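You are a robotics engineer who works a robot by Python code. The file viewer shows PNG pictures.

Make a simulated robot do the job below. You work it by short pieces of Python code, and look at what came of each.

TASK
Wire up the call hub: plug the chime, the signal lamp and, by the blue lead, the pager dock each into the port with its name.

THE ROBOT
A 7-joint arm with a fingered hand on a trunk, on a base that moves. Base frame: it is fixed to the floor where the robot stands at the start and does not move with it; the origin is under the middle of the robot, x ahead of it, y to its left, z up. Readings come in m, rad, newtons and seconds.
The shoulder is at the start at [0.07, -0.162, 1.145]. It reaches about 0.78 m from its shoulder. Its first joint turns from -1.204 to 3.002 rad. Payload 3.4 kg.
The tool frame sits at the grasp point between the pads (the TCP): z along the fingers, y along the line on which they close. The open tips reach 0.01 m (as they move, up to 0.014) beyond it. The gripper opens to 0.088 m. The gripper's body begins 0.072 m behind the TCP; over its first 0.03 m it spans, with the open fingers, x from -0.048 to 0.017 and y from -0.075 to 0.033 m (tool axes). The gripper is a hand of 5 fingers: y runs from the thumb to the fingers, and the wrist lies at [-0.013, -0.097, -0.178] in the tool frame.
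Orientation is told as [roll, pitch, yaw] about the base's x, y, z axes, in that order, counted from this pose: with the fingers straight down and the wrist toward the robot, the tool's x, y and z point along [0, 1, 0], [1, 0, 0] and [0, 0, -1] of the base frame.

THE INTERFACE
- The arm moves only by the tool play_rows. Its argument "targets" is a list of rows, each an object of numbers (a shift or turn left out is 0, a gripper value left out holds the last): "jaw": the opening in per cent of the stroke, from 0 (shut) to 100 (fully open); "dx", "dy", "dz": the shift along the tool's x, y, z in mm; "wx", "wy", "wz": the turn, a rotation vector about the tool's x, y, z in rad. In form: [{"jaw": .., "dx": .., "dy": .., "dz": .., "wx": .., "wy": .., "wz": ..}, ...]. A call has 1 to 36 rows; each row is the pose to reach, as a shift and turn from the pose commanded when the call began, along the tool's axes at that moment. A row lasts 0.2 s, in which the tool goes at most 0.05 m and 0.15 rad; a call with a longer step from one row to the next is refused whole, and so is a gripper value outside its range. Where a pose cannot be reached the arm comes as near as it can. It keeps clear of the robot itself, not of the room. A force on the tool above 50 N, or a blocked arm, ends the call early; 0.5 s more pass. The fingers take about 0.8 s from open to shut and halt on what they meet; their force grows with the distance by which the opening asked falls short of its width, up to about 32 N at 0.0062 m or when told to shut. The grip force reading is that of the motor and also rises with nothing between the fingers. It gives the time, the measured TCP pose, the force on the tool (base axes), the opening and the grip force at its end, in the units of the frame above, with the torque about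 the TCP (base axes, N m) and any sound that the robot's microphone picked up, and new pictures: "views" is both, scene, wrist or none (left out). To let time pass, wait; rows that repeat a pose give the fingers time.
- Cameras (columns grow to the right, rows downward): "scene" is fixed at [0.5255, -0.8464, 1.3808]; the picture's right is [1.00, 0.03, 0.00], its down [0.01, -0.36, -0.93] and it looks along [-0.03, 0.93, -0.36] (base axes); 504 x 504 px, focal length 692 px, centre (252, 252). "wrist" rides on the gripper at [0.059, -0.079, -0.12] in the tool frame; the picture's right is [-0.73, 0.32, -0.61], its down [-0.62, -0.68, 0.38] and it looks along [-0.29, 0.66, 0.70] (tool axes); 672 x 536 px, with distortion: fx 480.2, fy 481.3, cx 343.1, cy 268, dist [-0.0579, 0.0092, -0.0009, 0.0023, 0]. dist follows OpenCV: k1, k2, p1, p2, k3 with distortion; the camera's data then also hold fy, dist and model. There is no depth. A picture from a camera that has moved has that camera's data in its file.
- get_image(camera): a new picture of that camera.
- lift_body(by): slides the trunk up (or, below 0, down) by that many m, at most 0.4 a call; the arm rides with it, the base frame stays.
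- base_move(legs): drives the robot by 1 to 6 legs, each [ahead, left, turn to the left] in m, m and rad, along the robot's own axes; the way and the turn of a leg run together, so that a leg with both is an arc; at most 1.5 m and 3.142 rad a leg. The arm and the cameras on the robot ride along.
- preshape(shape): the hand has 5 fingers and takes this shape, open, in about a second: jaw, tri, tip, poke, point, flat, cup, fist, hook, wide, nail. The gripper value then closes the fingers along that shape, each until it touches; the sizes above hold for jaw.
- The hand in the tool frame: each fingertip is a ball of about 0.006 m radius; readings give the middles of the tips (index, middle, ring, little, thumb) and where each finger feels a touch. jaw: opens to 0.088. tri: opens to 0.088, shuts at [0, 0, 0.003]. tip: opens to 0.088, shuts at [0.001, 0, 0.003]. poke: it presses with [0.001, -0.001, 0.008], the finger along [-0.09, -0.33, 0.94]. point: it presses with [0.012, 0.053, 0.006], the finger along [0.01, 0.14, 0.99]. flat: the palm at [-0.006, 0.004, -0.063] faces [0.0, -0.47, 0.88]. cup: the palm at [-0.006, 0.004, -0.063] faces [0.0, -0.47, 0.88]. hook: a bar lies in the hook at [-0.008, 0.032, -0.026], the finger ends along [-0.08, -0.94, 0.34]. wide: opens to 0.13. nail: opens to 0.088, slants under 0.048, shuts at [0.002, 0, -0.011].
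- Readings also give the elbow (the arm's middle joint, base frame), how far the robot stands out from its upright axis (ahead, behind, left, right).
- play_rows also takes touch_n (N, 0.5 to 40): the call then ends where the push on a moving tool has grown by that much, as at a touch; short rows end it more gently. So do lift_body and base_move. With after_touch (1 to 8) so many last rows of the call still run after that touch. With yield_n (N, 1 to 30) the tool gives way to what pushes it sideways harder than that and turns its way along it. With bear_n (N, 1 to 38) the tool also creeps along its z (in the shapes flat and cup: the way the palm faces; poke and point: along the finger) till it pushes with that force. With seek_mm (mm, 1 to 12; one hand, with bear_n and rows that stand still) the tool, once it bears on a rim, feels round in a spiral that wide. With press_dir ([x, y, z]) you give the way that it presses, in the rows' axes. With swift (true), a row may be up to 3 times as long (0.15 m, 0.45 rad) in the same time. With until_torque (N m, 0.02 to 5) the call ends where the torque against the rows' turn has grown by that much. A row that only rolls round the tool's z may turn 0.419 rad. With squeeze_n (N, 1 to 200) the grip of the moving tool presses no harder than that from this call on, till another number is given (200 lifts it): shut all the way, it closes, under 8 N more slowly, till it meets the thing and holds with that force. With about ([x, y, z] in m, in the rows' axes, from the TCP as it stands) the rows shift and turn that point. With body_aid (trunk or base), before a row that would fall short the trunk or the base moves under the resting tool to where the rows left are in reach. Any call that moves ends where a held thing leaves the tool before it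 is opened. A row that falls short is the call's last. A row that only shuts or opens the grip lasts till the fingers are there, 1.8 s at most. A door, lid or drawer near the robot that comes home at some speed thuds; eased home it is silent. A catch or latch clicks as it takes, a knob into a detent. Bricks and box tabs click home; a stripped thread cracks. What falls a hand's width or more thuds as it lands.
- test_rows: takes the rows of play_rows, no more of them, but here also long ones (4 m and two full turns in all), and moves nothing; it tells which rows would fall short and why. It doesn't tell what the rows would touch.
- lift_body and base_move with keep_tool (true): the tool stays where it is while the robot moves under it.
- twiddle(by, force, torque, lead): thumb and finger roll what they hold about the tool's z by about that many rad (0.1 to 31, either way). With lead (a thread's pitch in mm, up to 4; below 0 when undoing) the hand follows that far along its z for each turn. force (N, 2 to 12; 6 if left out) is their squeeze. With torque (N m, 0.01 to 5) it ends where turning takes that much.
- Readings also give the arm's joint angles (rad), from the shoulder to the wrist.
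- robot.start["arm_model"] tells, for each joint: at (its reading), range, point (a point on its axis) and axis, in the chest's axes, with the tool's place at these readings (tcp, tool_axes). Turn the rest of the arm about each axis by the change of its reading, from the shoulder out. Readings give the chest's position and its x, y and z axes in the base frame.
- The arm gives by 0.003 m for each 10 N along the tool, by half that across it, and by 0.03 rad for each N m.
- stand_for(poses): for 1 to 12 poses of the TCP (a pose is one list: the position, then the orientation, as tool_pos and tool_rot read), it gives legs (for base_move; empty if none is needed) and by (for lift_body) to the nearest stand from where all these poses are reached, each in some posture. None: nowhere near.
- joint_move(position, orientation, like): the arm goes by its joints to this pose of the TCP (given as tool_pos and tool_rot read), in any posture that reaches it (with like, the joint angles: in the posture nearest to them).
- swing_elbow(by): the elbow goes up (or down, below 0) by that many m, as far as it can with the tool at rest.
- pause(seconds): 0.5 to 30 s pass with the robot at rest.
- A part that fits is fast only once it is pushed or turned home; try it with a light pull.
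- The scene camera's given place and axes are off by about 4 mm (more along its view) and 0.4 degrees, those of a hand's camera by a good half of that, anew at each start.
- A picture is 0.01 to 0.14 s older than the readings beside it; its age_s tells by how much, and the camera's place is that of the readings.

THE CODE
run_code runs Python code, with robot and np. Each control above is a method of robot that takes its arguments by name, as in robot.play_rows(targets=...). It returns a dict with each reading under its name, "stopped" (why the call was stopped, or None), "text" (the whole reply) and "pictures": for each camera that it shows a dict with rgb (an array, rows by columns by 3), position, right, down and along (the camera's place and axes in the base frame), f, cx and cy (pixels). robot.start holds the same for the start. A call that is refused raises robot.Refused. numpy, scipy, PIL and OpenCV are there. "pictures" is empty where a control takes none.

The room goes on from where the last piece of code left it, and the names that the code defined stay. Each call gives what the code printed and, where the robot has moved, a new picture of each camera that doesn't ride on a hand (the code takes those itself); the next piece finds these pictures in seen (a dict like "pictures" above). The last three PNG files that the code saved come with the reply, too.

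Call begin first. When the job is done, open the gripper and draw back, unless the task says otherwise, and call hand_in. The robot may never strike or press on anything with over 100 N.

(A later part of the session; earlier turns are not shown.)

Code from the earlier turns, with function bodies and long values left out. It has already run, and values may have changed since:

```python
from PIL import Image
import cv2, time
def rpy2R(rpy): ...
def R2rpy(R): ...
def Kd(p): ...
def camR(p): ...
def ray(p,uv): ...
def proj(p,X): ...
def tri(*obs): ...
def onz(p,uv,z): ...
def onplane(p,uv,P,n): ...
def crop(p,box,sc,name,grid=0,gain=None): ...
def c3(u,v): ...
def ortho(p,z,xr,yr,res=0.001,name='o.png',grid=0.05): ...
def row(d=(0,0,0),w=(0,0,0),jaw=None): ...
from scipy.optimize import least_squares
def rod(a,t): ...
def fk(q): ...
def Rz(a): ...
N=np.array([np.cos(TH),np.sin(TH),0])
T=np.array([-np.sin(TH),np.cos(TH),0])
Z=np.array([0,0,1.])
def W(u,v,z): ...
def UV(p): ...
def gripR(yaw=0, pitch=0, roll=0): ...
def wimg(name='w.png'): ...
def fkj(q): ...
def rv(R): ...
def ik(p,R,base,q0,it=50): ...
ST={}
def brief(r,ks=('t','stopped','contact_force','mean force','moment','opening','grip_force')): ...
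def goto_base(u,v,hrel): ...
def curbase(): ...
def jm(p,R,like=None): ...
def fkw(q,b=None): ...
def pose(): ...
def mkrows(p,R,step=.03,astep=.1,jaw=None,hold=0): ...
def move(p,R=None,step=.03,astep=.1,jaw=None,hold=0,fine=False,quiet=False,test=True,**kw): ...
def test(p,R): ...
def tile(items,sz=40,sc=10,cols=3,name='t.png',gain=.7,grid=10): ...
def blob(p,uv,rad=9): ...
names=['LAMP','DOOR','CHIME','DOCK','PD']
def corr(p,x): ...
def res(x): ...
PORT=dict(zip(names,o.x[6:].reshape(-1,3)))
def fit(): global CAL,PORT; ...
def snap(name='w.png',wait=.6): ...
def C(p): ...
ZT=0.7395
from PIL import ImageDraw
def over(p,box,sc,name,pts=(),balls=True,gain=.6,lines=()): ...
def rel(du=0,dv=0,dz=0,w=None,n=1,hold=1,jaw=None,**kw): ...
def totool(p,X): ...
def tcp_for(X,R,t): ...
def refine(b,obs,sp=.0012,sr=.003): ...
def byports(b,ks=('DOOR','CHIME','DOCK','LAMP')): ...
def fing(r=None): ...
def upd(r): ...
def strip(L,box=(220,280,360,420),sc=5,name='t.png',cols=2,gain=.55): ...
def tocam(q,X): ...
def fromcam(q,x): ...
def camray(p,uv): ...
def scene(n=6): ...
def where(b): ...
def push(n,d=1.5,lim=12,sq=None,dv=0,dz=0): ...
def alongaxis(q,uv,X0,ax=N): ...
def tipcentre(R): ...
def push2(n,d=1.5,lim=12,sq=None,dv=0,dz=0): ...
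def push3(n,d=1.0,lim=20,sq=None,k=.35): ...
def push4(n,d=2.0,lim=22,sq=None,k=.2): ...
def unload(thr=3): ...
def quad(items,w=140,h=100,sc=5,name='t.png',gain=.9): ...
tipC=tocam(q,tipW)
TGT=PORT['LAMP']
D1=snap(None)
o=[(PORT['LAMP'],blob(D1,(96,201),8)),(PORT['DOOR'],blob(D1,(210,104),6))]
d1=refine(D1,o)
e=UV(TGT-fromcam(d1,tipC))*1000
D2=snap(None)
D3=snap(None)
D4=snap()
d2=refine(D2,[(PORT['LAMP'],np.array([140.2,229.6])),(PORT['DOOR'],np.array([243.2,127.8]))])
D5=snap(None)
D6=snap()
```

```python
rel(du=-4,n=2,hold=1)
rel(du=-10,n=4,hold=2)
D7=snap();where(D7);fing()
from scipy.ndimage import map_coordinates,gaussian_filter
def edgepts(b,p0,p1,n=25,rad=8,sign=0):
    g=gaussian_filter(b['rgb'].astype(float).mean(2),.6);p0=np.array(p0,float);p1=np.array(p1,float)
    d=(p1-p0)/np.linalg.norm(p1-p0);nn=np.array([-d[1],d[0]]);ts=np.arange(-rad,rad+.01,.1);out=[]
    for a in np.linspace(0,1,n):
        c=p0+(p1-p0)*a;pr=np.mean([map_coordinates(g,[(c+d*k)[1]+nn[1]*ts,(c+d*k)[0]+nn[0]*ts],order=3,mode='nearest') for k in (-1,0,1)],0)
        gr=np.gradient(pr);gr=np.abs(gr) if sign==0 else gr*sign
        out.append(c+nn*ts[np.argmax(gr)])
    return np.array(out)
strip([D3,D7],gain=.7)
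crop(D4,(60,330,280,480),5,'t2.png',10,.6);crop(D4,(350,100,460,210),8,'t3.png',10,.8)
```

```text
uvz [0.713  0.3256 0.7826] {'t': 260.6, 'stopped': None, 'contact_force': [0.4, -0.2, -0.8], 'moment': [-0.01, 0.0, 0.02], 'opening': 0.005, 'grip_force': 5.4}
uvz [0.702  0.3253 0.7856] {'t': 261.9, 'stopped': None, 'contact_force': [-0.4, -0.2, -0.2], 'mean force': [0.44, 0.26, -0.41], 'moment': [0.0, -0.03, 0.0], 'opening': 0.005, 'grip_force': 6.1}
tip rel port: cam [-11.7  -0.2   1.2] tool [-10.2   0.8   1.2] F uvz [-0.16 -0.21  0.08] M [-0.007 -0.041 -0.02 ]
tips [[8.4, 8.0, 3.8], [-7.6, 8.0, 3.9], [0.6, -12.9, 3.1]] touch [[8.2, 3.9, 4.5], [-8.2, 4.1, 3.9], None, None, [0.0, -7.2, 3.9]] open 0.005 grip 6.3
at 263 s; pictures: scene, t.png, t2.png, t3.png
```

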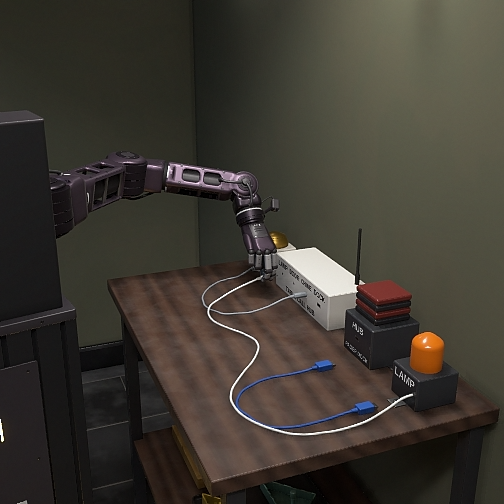

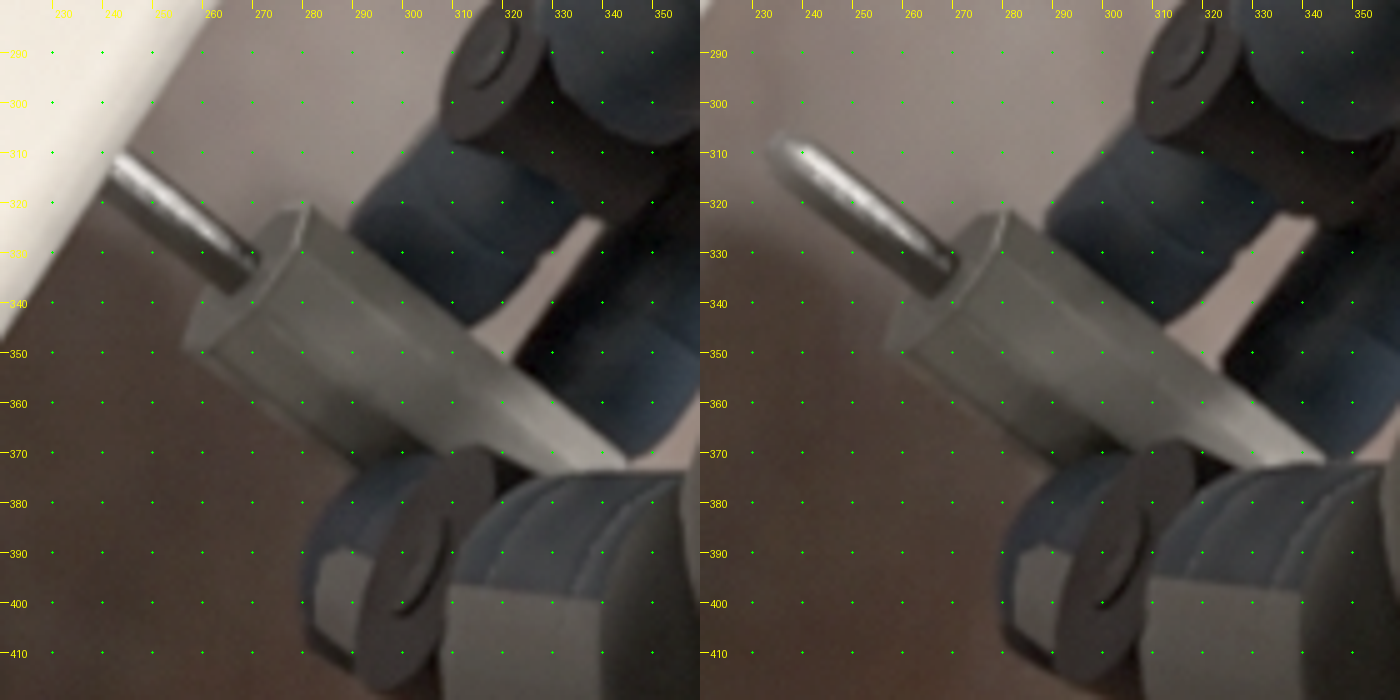

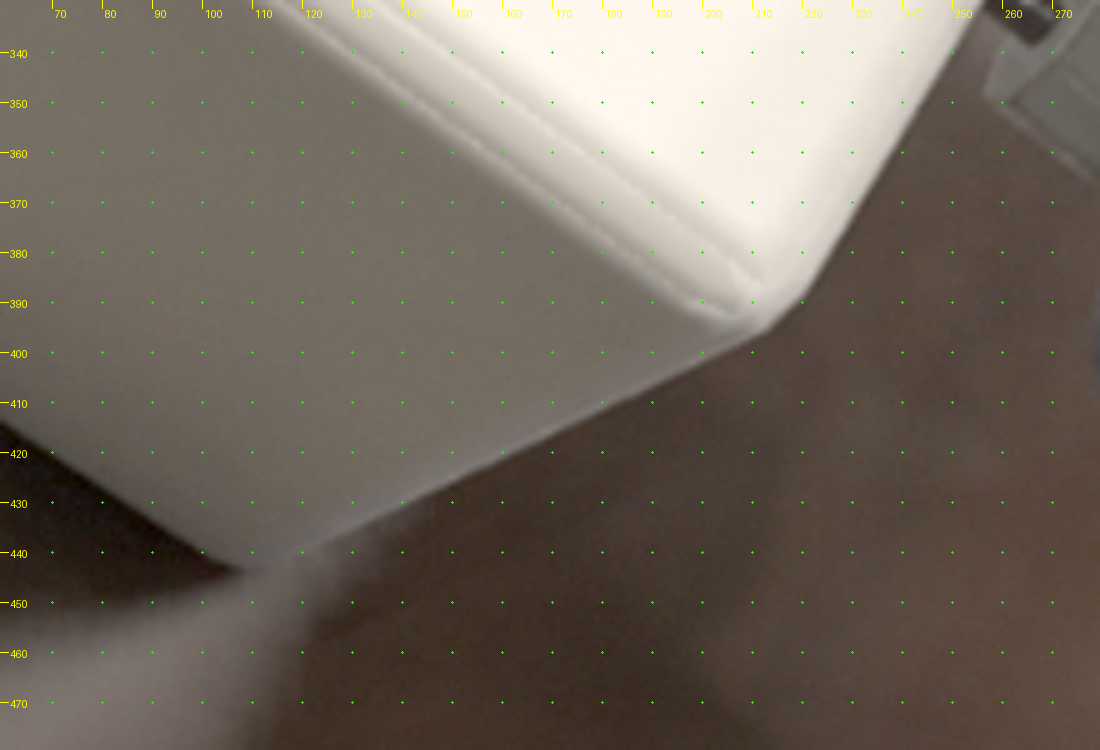

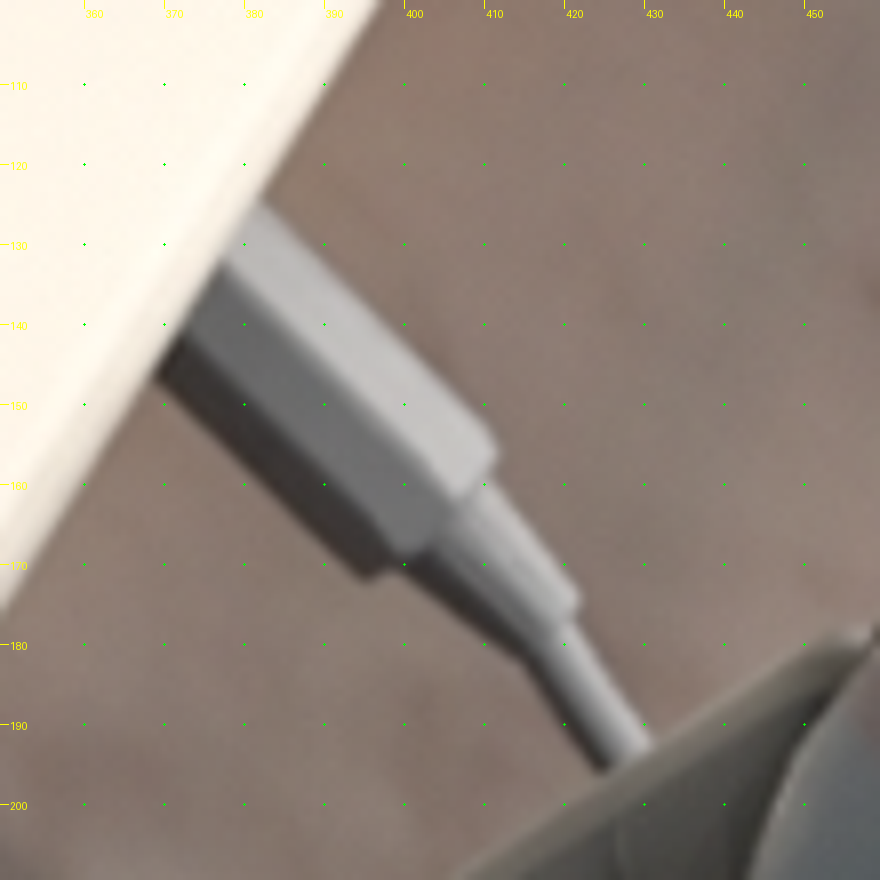

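```python
U0=.7479;RR=.003;VL=.3686;VR=.1086;ZH=.8143
def silh(q,A,B,r,side):
    # silhouette end points of a cylinder A-B; side: a world direction that picks the side
    out=[]
    d=(B-A)/np.linalg.norm(B-A)
    for X in (A,B):
        w=X-q['position'];n=np.cross(w,d);n/=np.linalg.norm(n);n*=np.sign(n@side);out.append(proj(q,X+n*r))
    return out
def sdist(q,uvs,A,B,side):
    d=(B-A)/np.linalg.norm(B-A);K,ds=Kd(q);nn=cv2.undistortPoints(uvs[None].astype(float),K,ds)[0]
    w=np.c_[nn,np.ones(len(nn))]@camR(q).T;n=np.cross(w,d);n/=np.linalg.norm(n,axis=1)[:,None];n*=np.sign(n@side)[:,None]
    return n@(q['position']-A)
def edgefit(b,lines,pts=(),show=None,sp=.0012,sr=.003):
    q=C(b)
    for rad in (9,3):
        E=[edgepts(b,*silh(q,A,B,r,side),n=14,rad=rad) for A,B,r,side in lines]
        f=lambda x:np.r_[np.concatenate([(sdist(corr(C(b),x),e,A,B,side)-r)/.0005 for e,(A,B,r,side) in zip(E,lines)]+[(proj(corr(C(b),x),X)-uv)/.5 for X,uv in pts]),x[:3]/sp,x[3:]/sr]
        o=least_squares(f,np.zeros(6),x_scale=.001,loss='soft_l1');q=corr(C(b),o.x)
    rs=[(np.median(sdist(q,e,A,B,side)-r)*1000).round(2) for e,(A,B,r,side) in zip(E,lines)]
    print('  corr mm',(UV(q['position']-C(b)['position'])*1000).round(1),o.x[3:].round(4),'res',np.array(rs))
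    if show:
        im=Image.fromarray(b['rgb']).resize((1344,1072),Image.BICUBIC);d=ImageDraw.Draw(im)
        for e in E:
            for u,v in e: d.ellipse([2*u-1,2*v-1,2*u+3,2*v+3],outline=(255,0,0))
        im.save(show)
    return q
cp=PORT['CHIME']
LL=[(W(U0+RR,.355,ZH-RR),W(U0+RR,.17,ZH-RR),RR,-N),(W(U0+RR,VL-RR,.808),W(U0+RR,VL-RR,.765),RR,-N),
    (cp-N*.0135,cp-N*.026,.0057,Z),(cp-N*.0135,cp-N*.026,.0057,-Z)]
for nm,b in (('D3',D3),('D4',D4),('D5',D5),('D6',D6),('D7',D7)):
    q=edgefit(b,LL,show='t.png' if nm=='D6' else None);print(nm,(UV(fromcam(q,tipC)-TGT)*1000).round(2))
```

```text
corr mm [0.8 0.2 0.1] [ 0.0006 -0.0001  0.0001] res [ 0.36 -0.19 -0.06  0.03]
D3 [-4.61 -0.02 -1.08]
  corr mm [-0.9  1.   0.1] [-0.0002  0.0005 -0.0002] res [ 0.18 -0.45 -0.06  0.04]
D4 [ 0.45 -1.4   0.1 ]
  corr mm [ 0.3  0.7 -0.1] [ 0.     -0.0002 -0.    ] res [ 0.38 -0.36 -0.01  0.06]
D5 [ 0.82  0.52 -0.29]
  corr mm [ 0.2  0.8 -0.1] [ 0.     -0.0001 -0.0001] res [ 0.4  -0.42 -0.03  0.05]
D6 [ 1.22  1.47 -0.34]
  corr mm [-0.3  0.5 -0.2] [-0.0003 -0.0001 -0.0002] res [ 0.34 -0.44  0.05  0.06]
D7 [-11.96   0.36   0.94]
at 263 s; pictures: t.png
```

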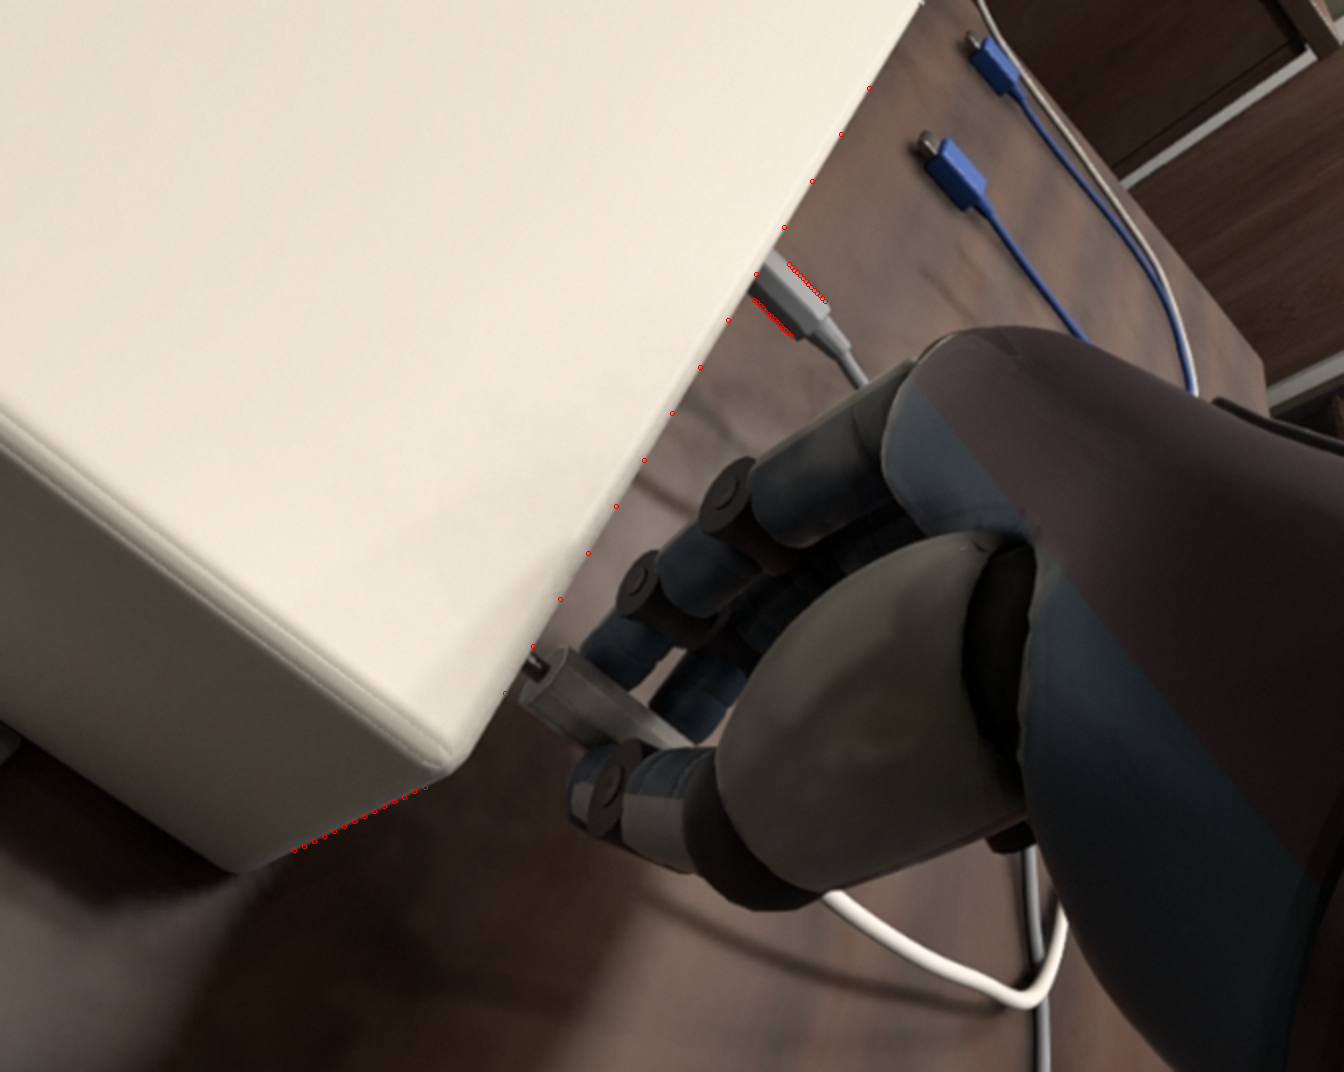

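```python
rel(du=9,dv=.5,dz=.4,n=6,hold=2,touch_n=2.5)
D8=snap(None);where(D8);q=edgefit(D8,LL);print((UV(fromcam(q,tipC)-TGT)*1000).round(2))
```

```text
uvz [0.7115 0.3273 0.7837] {'t': 264.5, 'stopped': None, 'contact_force': [0.9, -0.7, 0.5], 'mean force': [0.11, -0.21, -0.04], 'moment': [-0.02, -0.02, 0.0], 'opening': 0.0053, 'grip_force': 6.2}
tip rel port: cam [-2.5  1.8 -0.7] tool [-0.9  3.2 -0.6] F uvz [ 0.07 -0.03 -0.21] M [ 0.028 -0.012 -0.01 ]
  corr mm [0.1 0.4 0.2] [ 0.0003  0.0002 -0.    ] res [ 0.36 -0.36 -0.06  0.04]
[-2.4   2.15 -0.54]
at 265 s; pictures: scene
```

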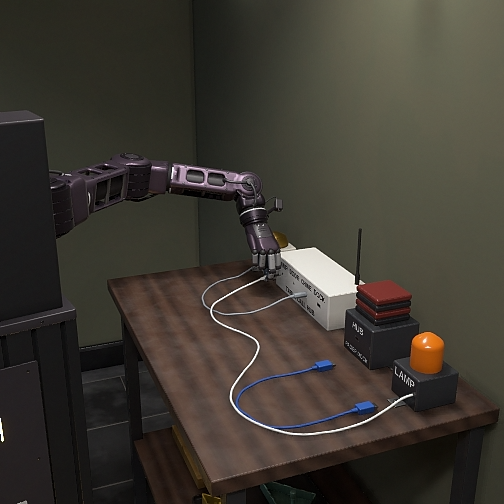

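```python
def model(m):
    r1,r2,vl,zh,zb=m
    return [(W(U0+RR,.355,zh-RR),W(U0+RR,.17,zh-RR),r1,-N),(W(U0+RR,vl-RR,.808),W(U0+RR,vl-RR,.768),r2,-N),
    (cp-N*.0135,cp-N*.026,.0057,Z),(cp-N*.0135,cp-N*.026,.0057,-Z),
    (W(.754,vl,zh-RR),W(.785,vl,zh-RR),0.,T),(W(.754,vl,zb),W(.785,vl,zb),0.,T)]
m0=np.array([RR,RR,VL,ZH,ZT+.001])
views=[D3,D4,D5,D6,D7,D8];EP=[]
for b in views:
    q=edgefit(b,LL);EP.append([edgepts(b,*silh(q,A,B,r,side),n=12,rad=5) for A,B,r,side in model(m0)])
def f(x):
    m=x[:5];out=[(m-m0)/.0015]
    for i,b in enumerate(views):
        c=x[5+6*i:11+6*i];q=corr(C(b),c);out+=[c[:3]/.001,c[3:]/.002]
        out+=[(sdist(q,e,A,B,side)-r)/.0003 for e,(A,B,r,side) in zip(EP[i],model(m))]
    return np.concatenate(out)
o=least_squares(f,np.r_[m0,np.zeros(6*len(views))],x_scale=.001,loss='soft_l1');MM=o.x[:5];print(MM)
for i,b in enumerate(views):
    q=corr(C(b),o.x[5+6*i:11+6*i]);print(i+3,(UV(fromcam(q,tipC)-TGT)*1000).round(2),[(np.median(sdist(q,e,A,B,side)-r)*1000).round(2).item() for e,(A,B,r,side) in zip(EP[i],model(MM))])
im=Image.fromarray(D8['rgb']).resize((1344,1072),Image.BICUBIC);d=ImageDraw.Draw(im)
for e in EP[-1]:
    for u,v in e: d.ellipse([2*u-1,2*v-1,2*u+3,2*v+3],outline=(255,0,0))
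im.save('t.png')
```

```text
corr mm [0.8 0.2 0.1] [ 0.0006 -0.0001  0.0001] res [ 0.36 -0.19 -0.06  0.03]
  corr mm [-0.9  1.   0.1] [-0.0002  0.0005 -0.0002] res [ 0.18 -0.45 -0.06  0.04]
  corr mm [ 0.3  0.7 -0.1] [ 0.     -0.0002 -0.    ] res [ 0.38 -0.36 -0.01  0.06]
  corr mm [ 0.2  0.8 -0.1] [ 0.     -0.0001 -0.0001] res [ 0.4  -0.42 -0.03  0.05]
  corr mm [-0.3  0.5 -0.2] [-0.0003 -0.0001 -0.0002] res [ 0.34 -0.44  0.05  0.06]
  corr mm [0.1 0.4 0.2] [ 0.0003  0.0002 -0.    ] res [ 0.36 -0.36 -0.06  0.04]
[0.0032 0.0029 0.3677 0.815  0.7404]
3 [-4.64 -0.7  -1.5 ] [-0.03, 0.1, -0.04, -0.05, -0.24, 0.23]
4 [ 0.27 -1.78 -0.01] [-0.02, -0.07, -0.0, -0.02, 0.1, -0.08]
5 [ 0.77  0.03 -0.55] [-0.02, 0.04, -0.01, -0.02, -0.14, 0.09]
6 [ 1.23  1.15 -0.44] [0.0, 0.01, -0.01, -0.01, 0.0, -0.04]
7 [-11.98   0.17   0.95] [0.09, -0.13, 0.07, 0.01, 0.43, -0.25]
8 [-2.41  1.76 -0.71] [-0.02, 0.03, -0.05, -0.02, -0.1, 0.06]
at 265 s; pictures: t.png
```

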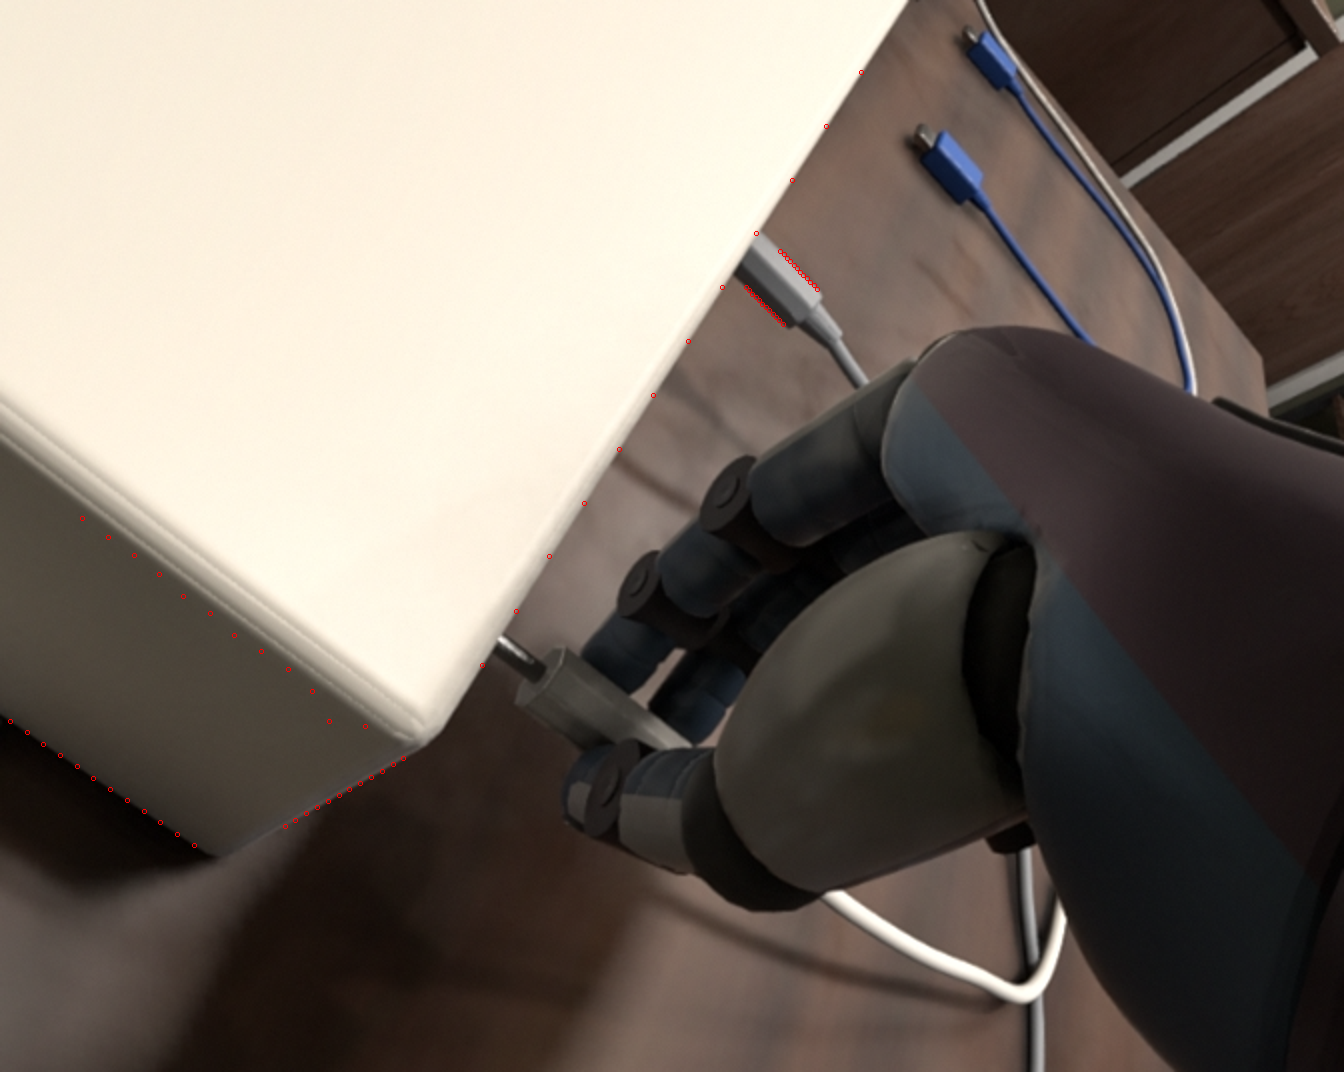

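```python
LL=[l for i,l in enumerate(model(MM)) if i!=4]
def meas():
    b=snap(None,.5);q=edgefit(b,LL);e=UV(fromcam(q,tipC)-TGT)*1000;print('  fit',e.round(2),end=' ');where(b);return b,e
aim=np.array([.3,.9]);e=np.array([-2.4,1.76,-.7])
for i in range(4):
    d=(aim-e[1:])*.8
    if np.linalg.norm(aim-e[1:])<.5: break
    rel(dv=d[0],dz=d[1],n=1,hold=2);b,e=meas()
r=rel(du=10,n=16,hold=0,touch_n=2.0);D9,e=meas();strip([b,D9],gain=.7)
```

```text
uvz [0.7102 0.3252 0.7844] {'t': 265.8, 'stopped': None, 'contact_force': [0.2, -0.1, 0.5], 'mean force': [0.0, -0.1, -0.23], 'moment': [0.0, -0.02, 0.01], 'opening': 0.0061, 'grip_force': 6.5}
  corr mm [-0.8  0.5  0.9] [ 0.0001  0.0007 -0.0001] res [-0.04 -0.09 -0.08  0.08 -0.14]
  fit [-3.15  0.41  0.35] tip rel port: cam [-2.2 -0.  -0.6] tool [-2.2  0.9 -0. ] F uvz [-0.09 -0.16 -0.6 ] M [-0.013 -0.005 -0.01 ]
uvz [0.7115 0.3246 0.7854] {'t': 267.0, 'stopped': None, 'contact_force': [-0.8, -0.5, -0.4], 'mean force': [0.56, -0.11, -0.57], 'moment': [-0.04, 0.02, 0.0], 'opening': 0.0061, 'grip_force': 6.1}
  corr mm [-0.9 -0.3  0.5] [ 0.0001  0.0007 -0.0001] res [-0.09 -0.04 -0.02  0.02  0.03]
  fit [-2.44  0.02  1.8 ] tip rel port: cam [-1.4  0.4  1.2] tool [-0.8  0.4  1. ] F uvz [-0.22  0.14  0.02] M [0.017 0.014 0.01 ]
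uvz [0.7126 0.3255 0.7844] {'t': 268.2, 'stopped': None, 'contact_force': [-0.1, -0.1, 0.2], 'mean force': [-0.05, -0.13, -0.13], 'moment': [0.01, -0.02, 0.04], 'opening': 0.0057, 'grip_force': 6.2}
  corr mm [-0.7 -0.5  0. ] [ 0.      0.0005 -0.    ] res [-0.06 -0.06  0.02 -0.02  0.13]
  fit [-2.28  0.92  1.42] tip rel port: cam [-1.6  1.4  1.3] tool [ 0.2  1.2 -0. ] F uvz [-0.38  0.03 -0.27] M [-0.018  0.008 -0.01 ]
uvz [0.7106 0.3254 0.7851] {'t': 269.4, 'stopped': None, 'contact_force': [-0.7, -0.5, 0.0], 'mean force': [-0.12, -0.06, 0.0], 'moment': [-0.03, 0.01, 0.02], 'opening': 0.0057, 'grip_force': 6.7}
  corr mm [-0.7 -0.5  0. ] [ 0.0001  0.0005 -0.    ] res [-0.04 -0.07  0.02 -0.02  0.14]
  fit [-2.76  0.54  1.71] tip rel port: cam [-2.   1.1  1.6] tool [-1.8  1.2  0.7] F uvz [-0.29  0.07 -0.62] M [-0.001  0.022 -0.01 ]
uvz [0.7169 0.3241 0.7855] {'t': 273.4, 'stopped': "stopped in row 15: the force on the tool changed by as much as was asked; the commanded pose now lies on the row's line, as far along as the tool got", 'contact_force': [0.1, 0.1, 1.5], 'moment': [0.01, -0.01, 0.02], 'opening': 0.0053, 'grip_force': 6.2}
  corr mm [-0.9  0.9 -0.3] [-0.0007  0.     -0.0002] res [-0.   -0.14  0.03  0.01 -0.02]
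  fit [ 4.11 -0.43  0.93] tip rel port: cam [ 5.1 -1.4  1.2] tool [ 6.2 -0.8  1. ] F uvz [0.   0.59 0.18] M [ 0.032 -0.003 -0.01 ]
at 274 s; pictures: scene, t.png
```

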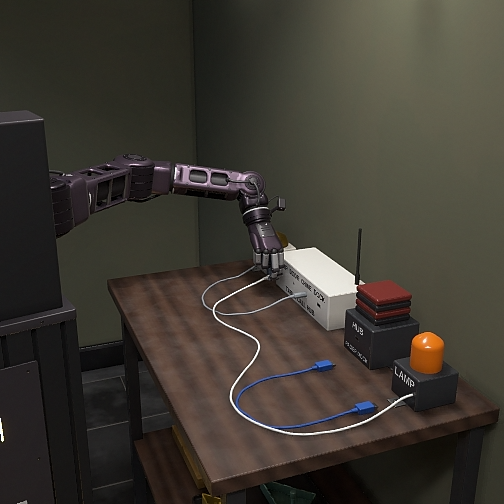

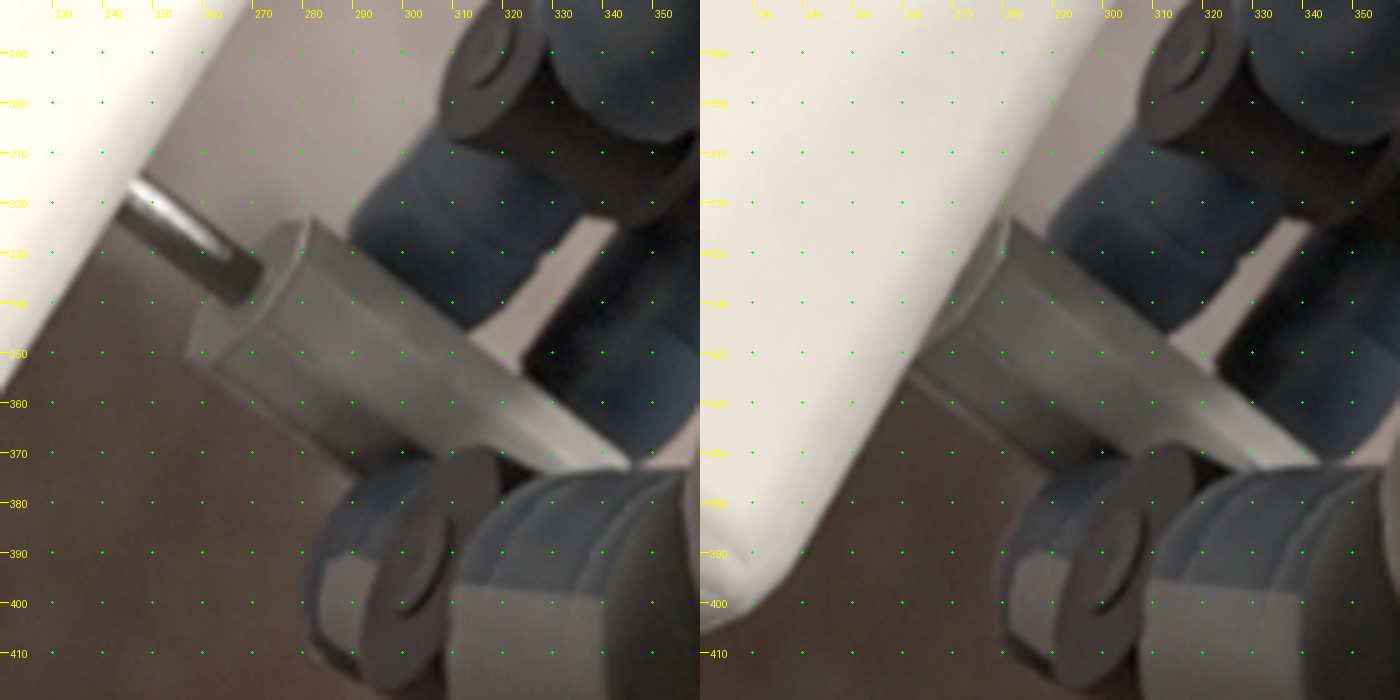

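```python
L=push4(7,d=1.5,lim=6.5,sq=9,k=.35);fing();b,e=meas();strip([L[0],b],box=(260,290,400,430),gain=.7)
```

```text
[0.7191 0.3239 0.785 ] F [-1.7  0.3  0.9] grip 9.5 [] 
[0.7196 0.3243 0.7837] F [-4.  -0.6  0.4] grip 9.2 [] 
[0.7209 0.3246 0.7857] F [-5.5 -0.5  0.4] grip 9.0 [] 
[0.7224 0.3247 0.7854] F [-4.1  0.4  0.9] grip 9.3 [] 
[0.723  0.3251 0.7847] F [-6.6  0.3  0.8] grip 8.8 [] 
tips [[7.0, 7.5, 4.2], [-6.7, 8.6, 3.7], [-0.3, -11.0, 3.1]] touch [[7.0, 3.8, 3.8], [-7.4, 4.2, 3.5], None, None, [-1.0, -6.9, 4.2]] open 0.0039 grip 8.8
  corr mm [-0.4 -0.5 -0.2] [0.0001 0.0003 0.    ] res [-0.01 -0.06 -0.29 -0.47  0.2 ]
  fit [9.23 0.58 1.61] tip rel port: cam [9.6 1.1 1.8] tool [10.7  0.7  0.2] F uvz [-6.65  0.32  1.25] M [ 0.046  0.056 -0.01 ]
at 279 s; pictures: scene, t.png
```

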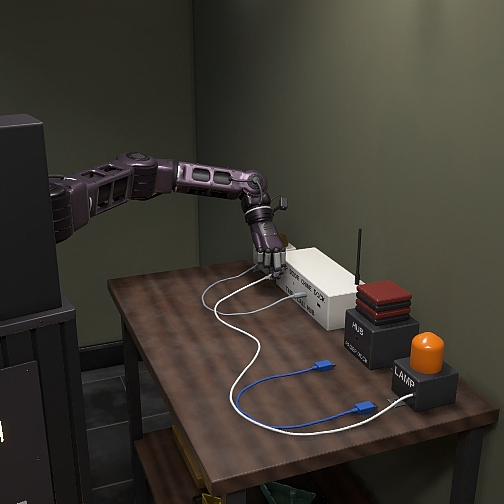

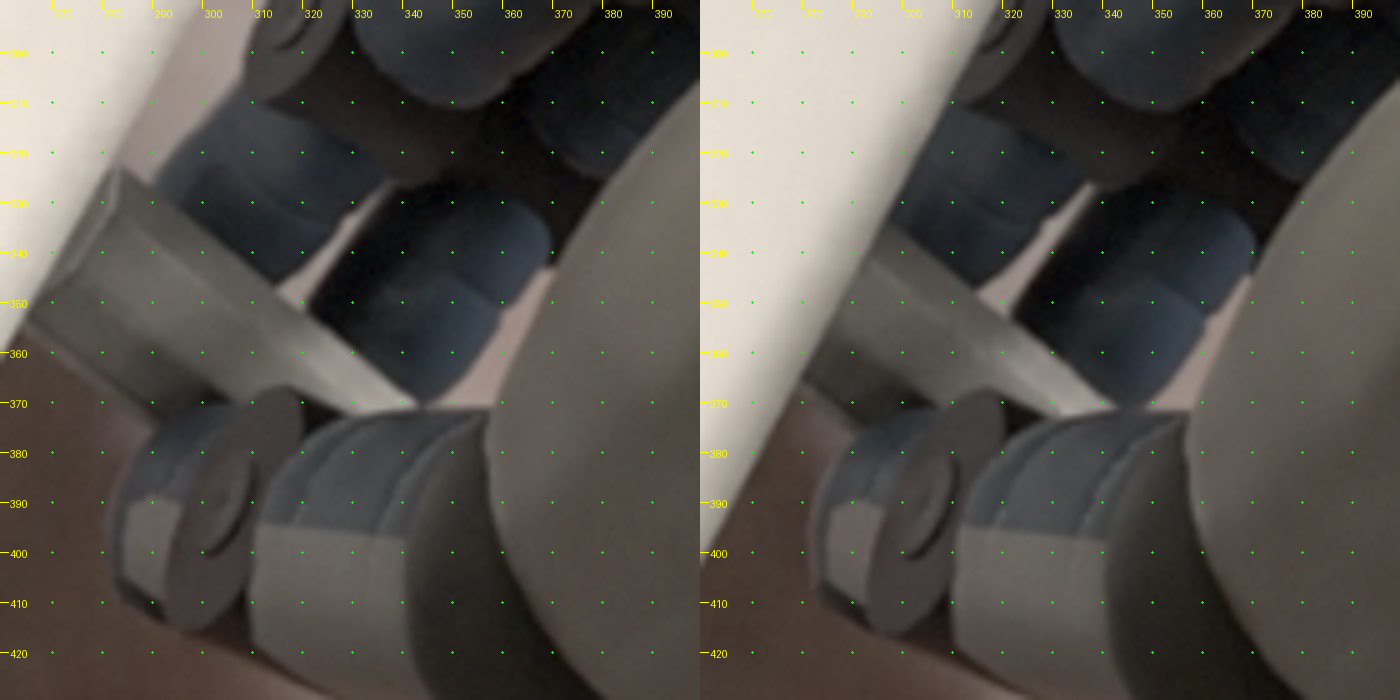

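```python
unload(2)
r=upd(robot.play_rows(targets=[row(jaw=24)]*2));brief(r)
rel(du=-.3,dz=-1.5,hold=2)
F2=snap(None)
r=upd(robot.play_rows(targets=[row(jaw=0)]*3,squeeze_n=7));fing();print(UV(r['mean force']),UV(r['tool_pos']))
F3=snap(None);fing();print(UV(ST['mean force']));strip([F2,F3],box=(240,290,400,440),sc=4)
```

```text
[-2.   0.   0.2] [-3.6  0.2  0.1] [0.7217 0.3254 0.7859]
[-1.1  0.   0. ] [-0.3  1.3 -0.2] [0.7221 0.3243 0.7867]
uvz [0.7213 0.3243 0.7867] {'t': 282.7, 'stopped': None, 'contact_force': [0.0, 0.2, -0.5], 'mean force': [-0.1, 0.49, -0.03], 'moment': [-0.07, 0.0, -0.03], 'opening': 0.0207, 'grip_force': 0.1}
uvz [0.7206 0.3232 0.7864] {'t': 283.4, 'stopped': None, 'contact_force': [0.8, -0.2, -0.4], 'mean force': [-0.07, 0.19, 0.1], 'moment': [-0.04, 0.0, -0.03], 'opening': 0.0207, 'grip_force': 0.1}
tips [[8.5, 6.5, 3.7], [-8.2, 7.3, 3.3], [0.0, -12.1, 2.4]] touch [[8.2, 3.3, 4.4], [-7.9, 3.6, 3.6], None, None, [0.0, -7.9, 2.9]] open 0.006 grip 6.8
[-0.0752 -0.0982 -0.02  ] [0.7208 0.3232 0.7864]
tips [[8.5, 6.5, 3.7], [-8.2, 7.3, 3.3], [0.2, -13.0, 2.6]] touch [[8.0, 2.7, 3.9], [-8.0, 3.6, 4.4], None, None, [0.2, -8.0, 3.9]] open 0.0059 grip 6.8
[ 0.3701 -0.0512  0.3   ]
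at 286 s; pictures: scene, t.png
```

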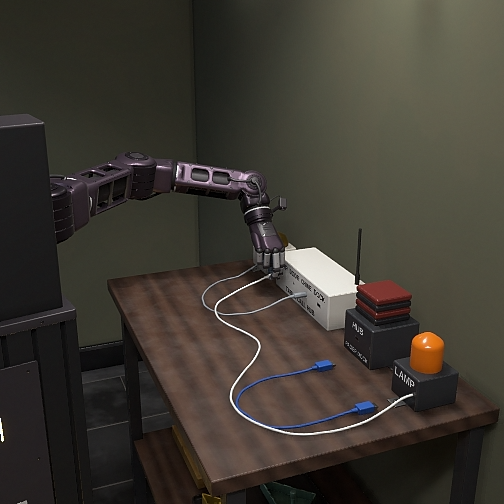

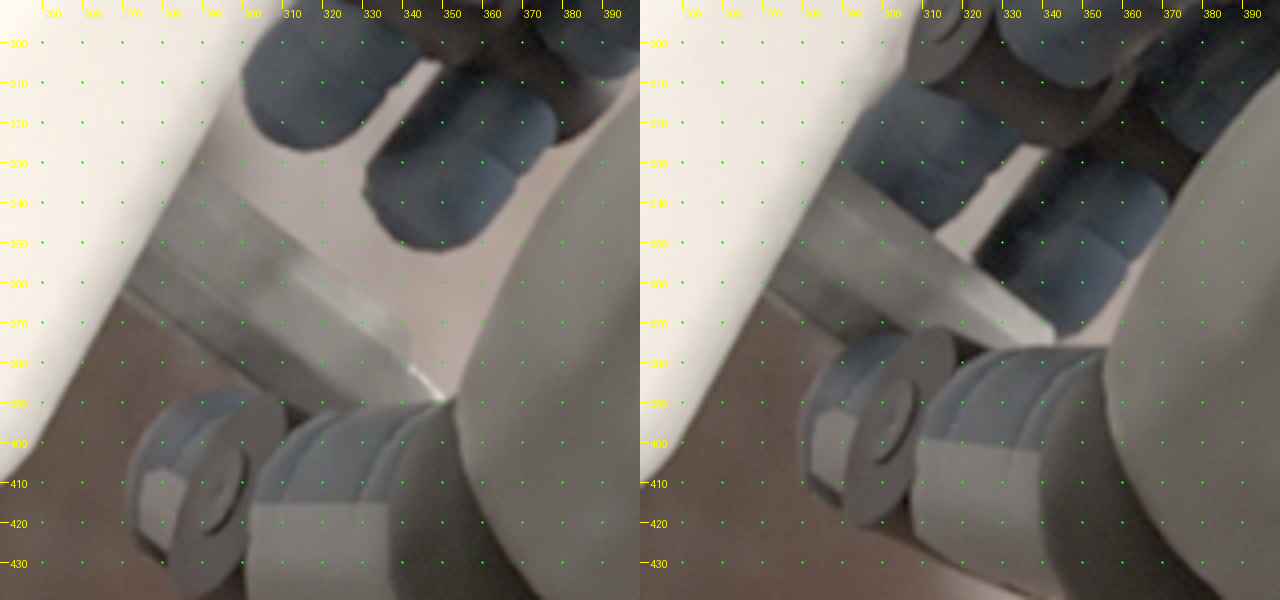

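```python
r=upd(robot.play_rows(targets=[row(jaw=24)]*2))
rel(du=.7,dv=.4,dz=-2.2,hold=2)
F2=snap(None)
r=upd(robot.play_rows(targets=[row(jaw=0)]*3,squeeze_n=7));fing();print(UV(r['mean force']),UV(r['tool_pos']))
F3=snap(None);fing();print(UV(ST['mean force']));strip([F2,F3],box=(240,290,400,440),sc=4)
```

```text
uvz [0.7217 0.3235 0.7836] {'t': 288.2, 'stopped': None, 'contact_force': [0.1, 0.1, -0.2], 'mean force': [-0.35, -0.1, 0.09], 'moment': [0.0, 0.0, 0.01], 'opening': 0.0192, 'grip_force': 0.1}
tips [[7.9, 7.9, 3.7], [-6.8, 9.4, 3.2], [-0.2, -11.7, 3.3]] touch [[8.2, 3.7, 3.6], [-6.9, 6.1, 2.8], None, None, [-0.1, -8.0, 2.8]] open 0.0059 grip 7.1
[-0.117   0.3339 -0.02  ] [0.7216 0.3237 0.7835]
tips [[7.9, 7.9, 3.7], [-6.8, 9.4, 3.2], [-0.2, -11.7, 3.3]] touch [[7.6, 3.5, 3.0], [-7.9, 4.3, 2.4], None, None, [0.6, -8.3, 1.5]] open 0.0056 grip 7.4
[-0.5005  0.3038  0.05  ]
at 291 s; pictures: scene, t.png
```

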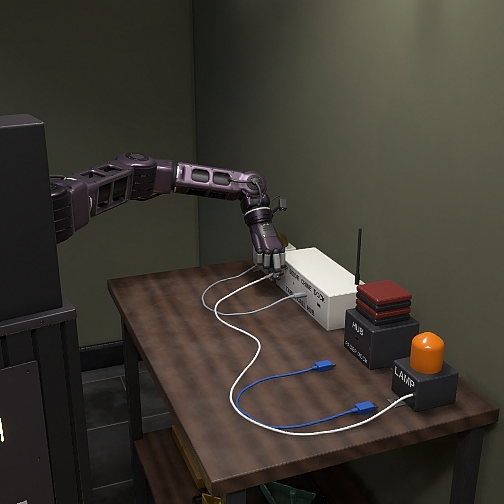

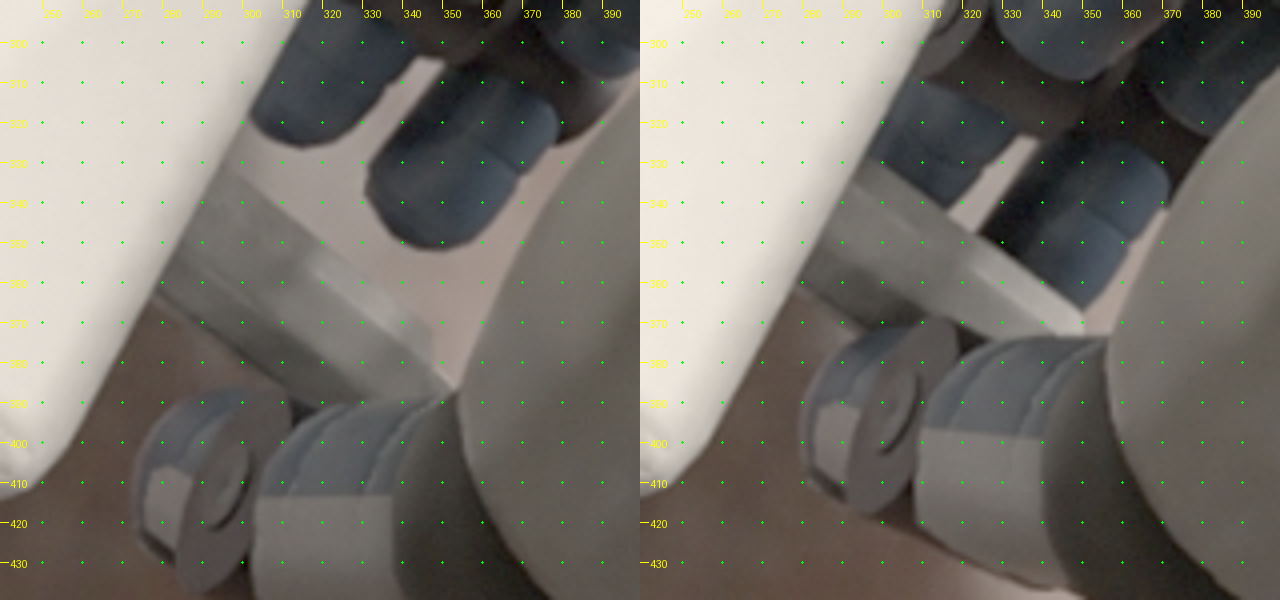

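```python
r=upd(robot.play_rows(targets=[row(jaw=0)]*4,squeeze_n=27));fing();print(UV(r['mean force']),UV(r['tool_pos']))
L=push4(11,lim=17.5);fing();strip(L,box=(270,300,390,410),sc=3,cols=4)
```

```text
tips [[7.8, 6.6, 3.6], [-7.6, 7.7, 3.0], [-0.2, -9.5, 1.4]] touch [[7.4, 4.4, 3.2], [-8.0, 5.5, 2.4], None, None, [0.3, -8.1, 1.6]] open 0.0038 grip 27.0
[0.2615 1.1835 0.1   ] [0.7217 0.3246 0.7829]
[0.7223 0.3241 0.7828] F [-2.7  1.8  0.6] grip 27.1 [] 
[0.7236 0.3238 0.7825] F [-9.6  0.3  0.1] grip 26.8 [] 
[0.7236 0.3229 0.7845] F [-12.6  -1.5  -0. ] grip 27.1 [] 
[0.7251 0.3259 0.7822] F [-14.9  -1.4   0.1] grip 27.3 [] 
[0.7267 0.325  0.784 ] F [-17.5  -0.5   0.1] grip 27.3 [] 
[0.7299 0.3267 0.7819] F [-14.6  -0.2   0.3] grip 26.9 ['heard: snap'] 
[0.7299 0.3259 0.7829] F [-18.1   0.8   0.2] grip 27.2 [] 
tips [[7.8, 6.6, 3.6], [-7.0, 8.3, 2.8], [-2.1, -10.0, 2.1]] touch [[7.2, 3.7, 3.0], [-7.0, 5.4, 1.4], None, None, [-2.1, -7.9, 1.3]] open 0.0032 grip 27.2
at 299 s; pictures: scene, t.png
```

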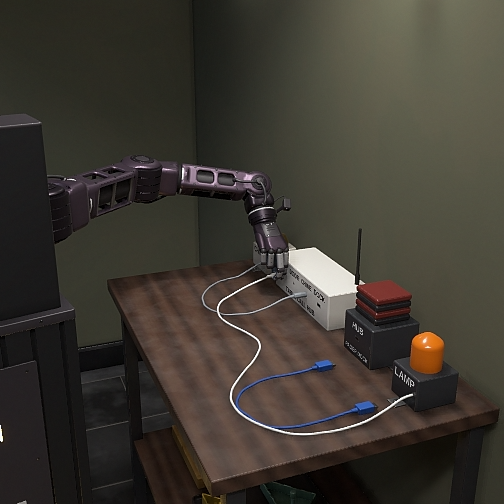

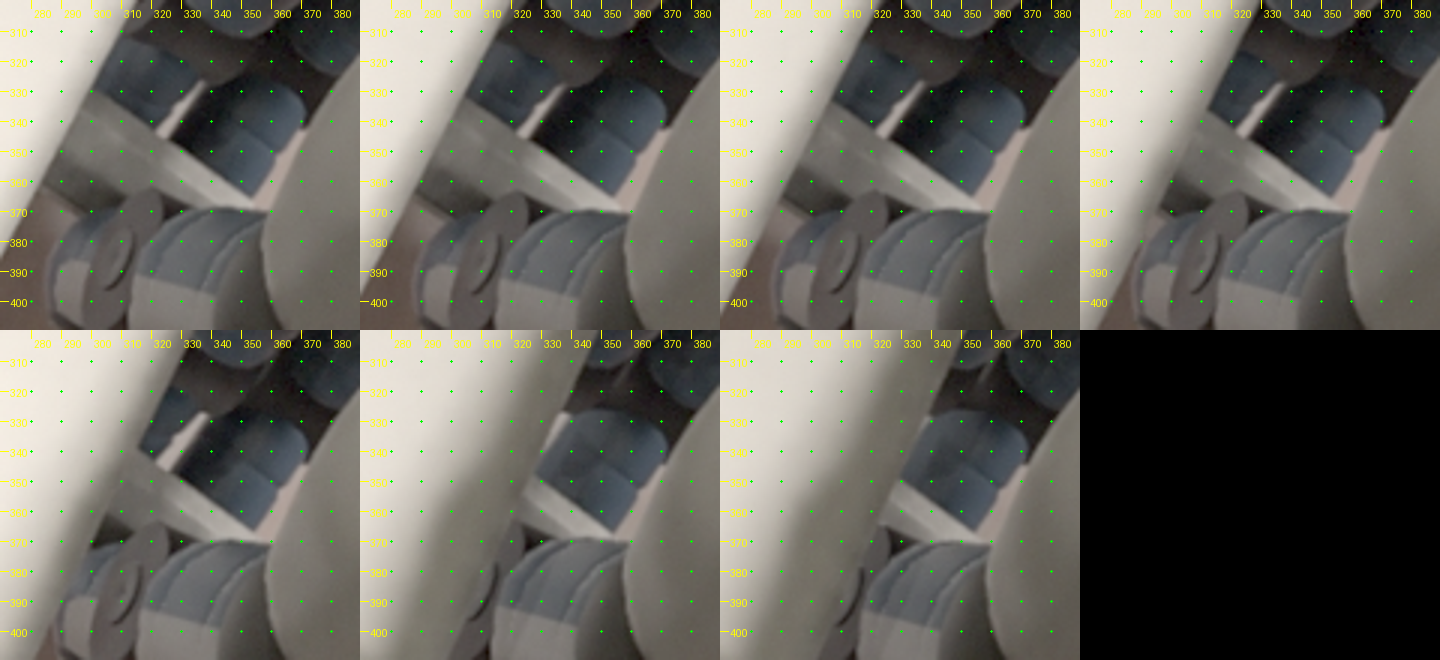

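```python
unload()
r=upd(robot.play_rows(targets=[row(jaw=32)]*2));brief(r)
rel(du=-6,dz=16,n=3,hold=0)
move(W(.695,.345,.815),gripR(0,.2),hold=2,step=.012)
F1=snap();over(F1,(150,240,320,380),7,'t.png',[PORT['LAMP']],balls=False,gain=1)
```

```text
[-2.5  0.1  0. ] [-13.    0.4   1.2] [0.7296 0.326  0.7829]
[-2.5  0.1  0.2] [-6.5  0.4  0.3] [0.7309 0.325  0.7835]
[-2.   0.1  0. ] [-1.2  1.1 -0.1] [0.7303 0.3249 0.7836]
uvz [0.7305 0.3246 0.7839] {'t': 303.1, 'stopped': None, 'contact_force': [-0.8, -0.7, -0.1], 'mean force': [-1.02, 0.1, -0.03], 'moment': [-0.01, -0.02, 0.0], 'opening': 0.0298, 'grip_force': 0.0}
uvz [0.7219 0.3262 0.7984] {'t': 304.1, 'stopped': None, 'contact_force': [0.7, 0.7, 0.5], 'moment': [-0.03, 0.01, 0.03], 'opening': 0.0289, 'grip_force': 0.0}
at [0.6963 0.3427 0.8151] err mm [ 1.3 -2.3  0.1] ang [0.004 0.004 0.   ] q [1.6, 0.614, 1.681, 1.477, -2.215, -1.114, 1.484] F [-0.17, 0.21, 0.07] stop None
at 306 s; pictures: scene, w.png, t.png
```

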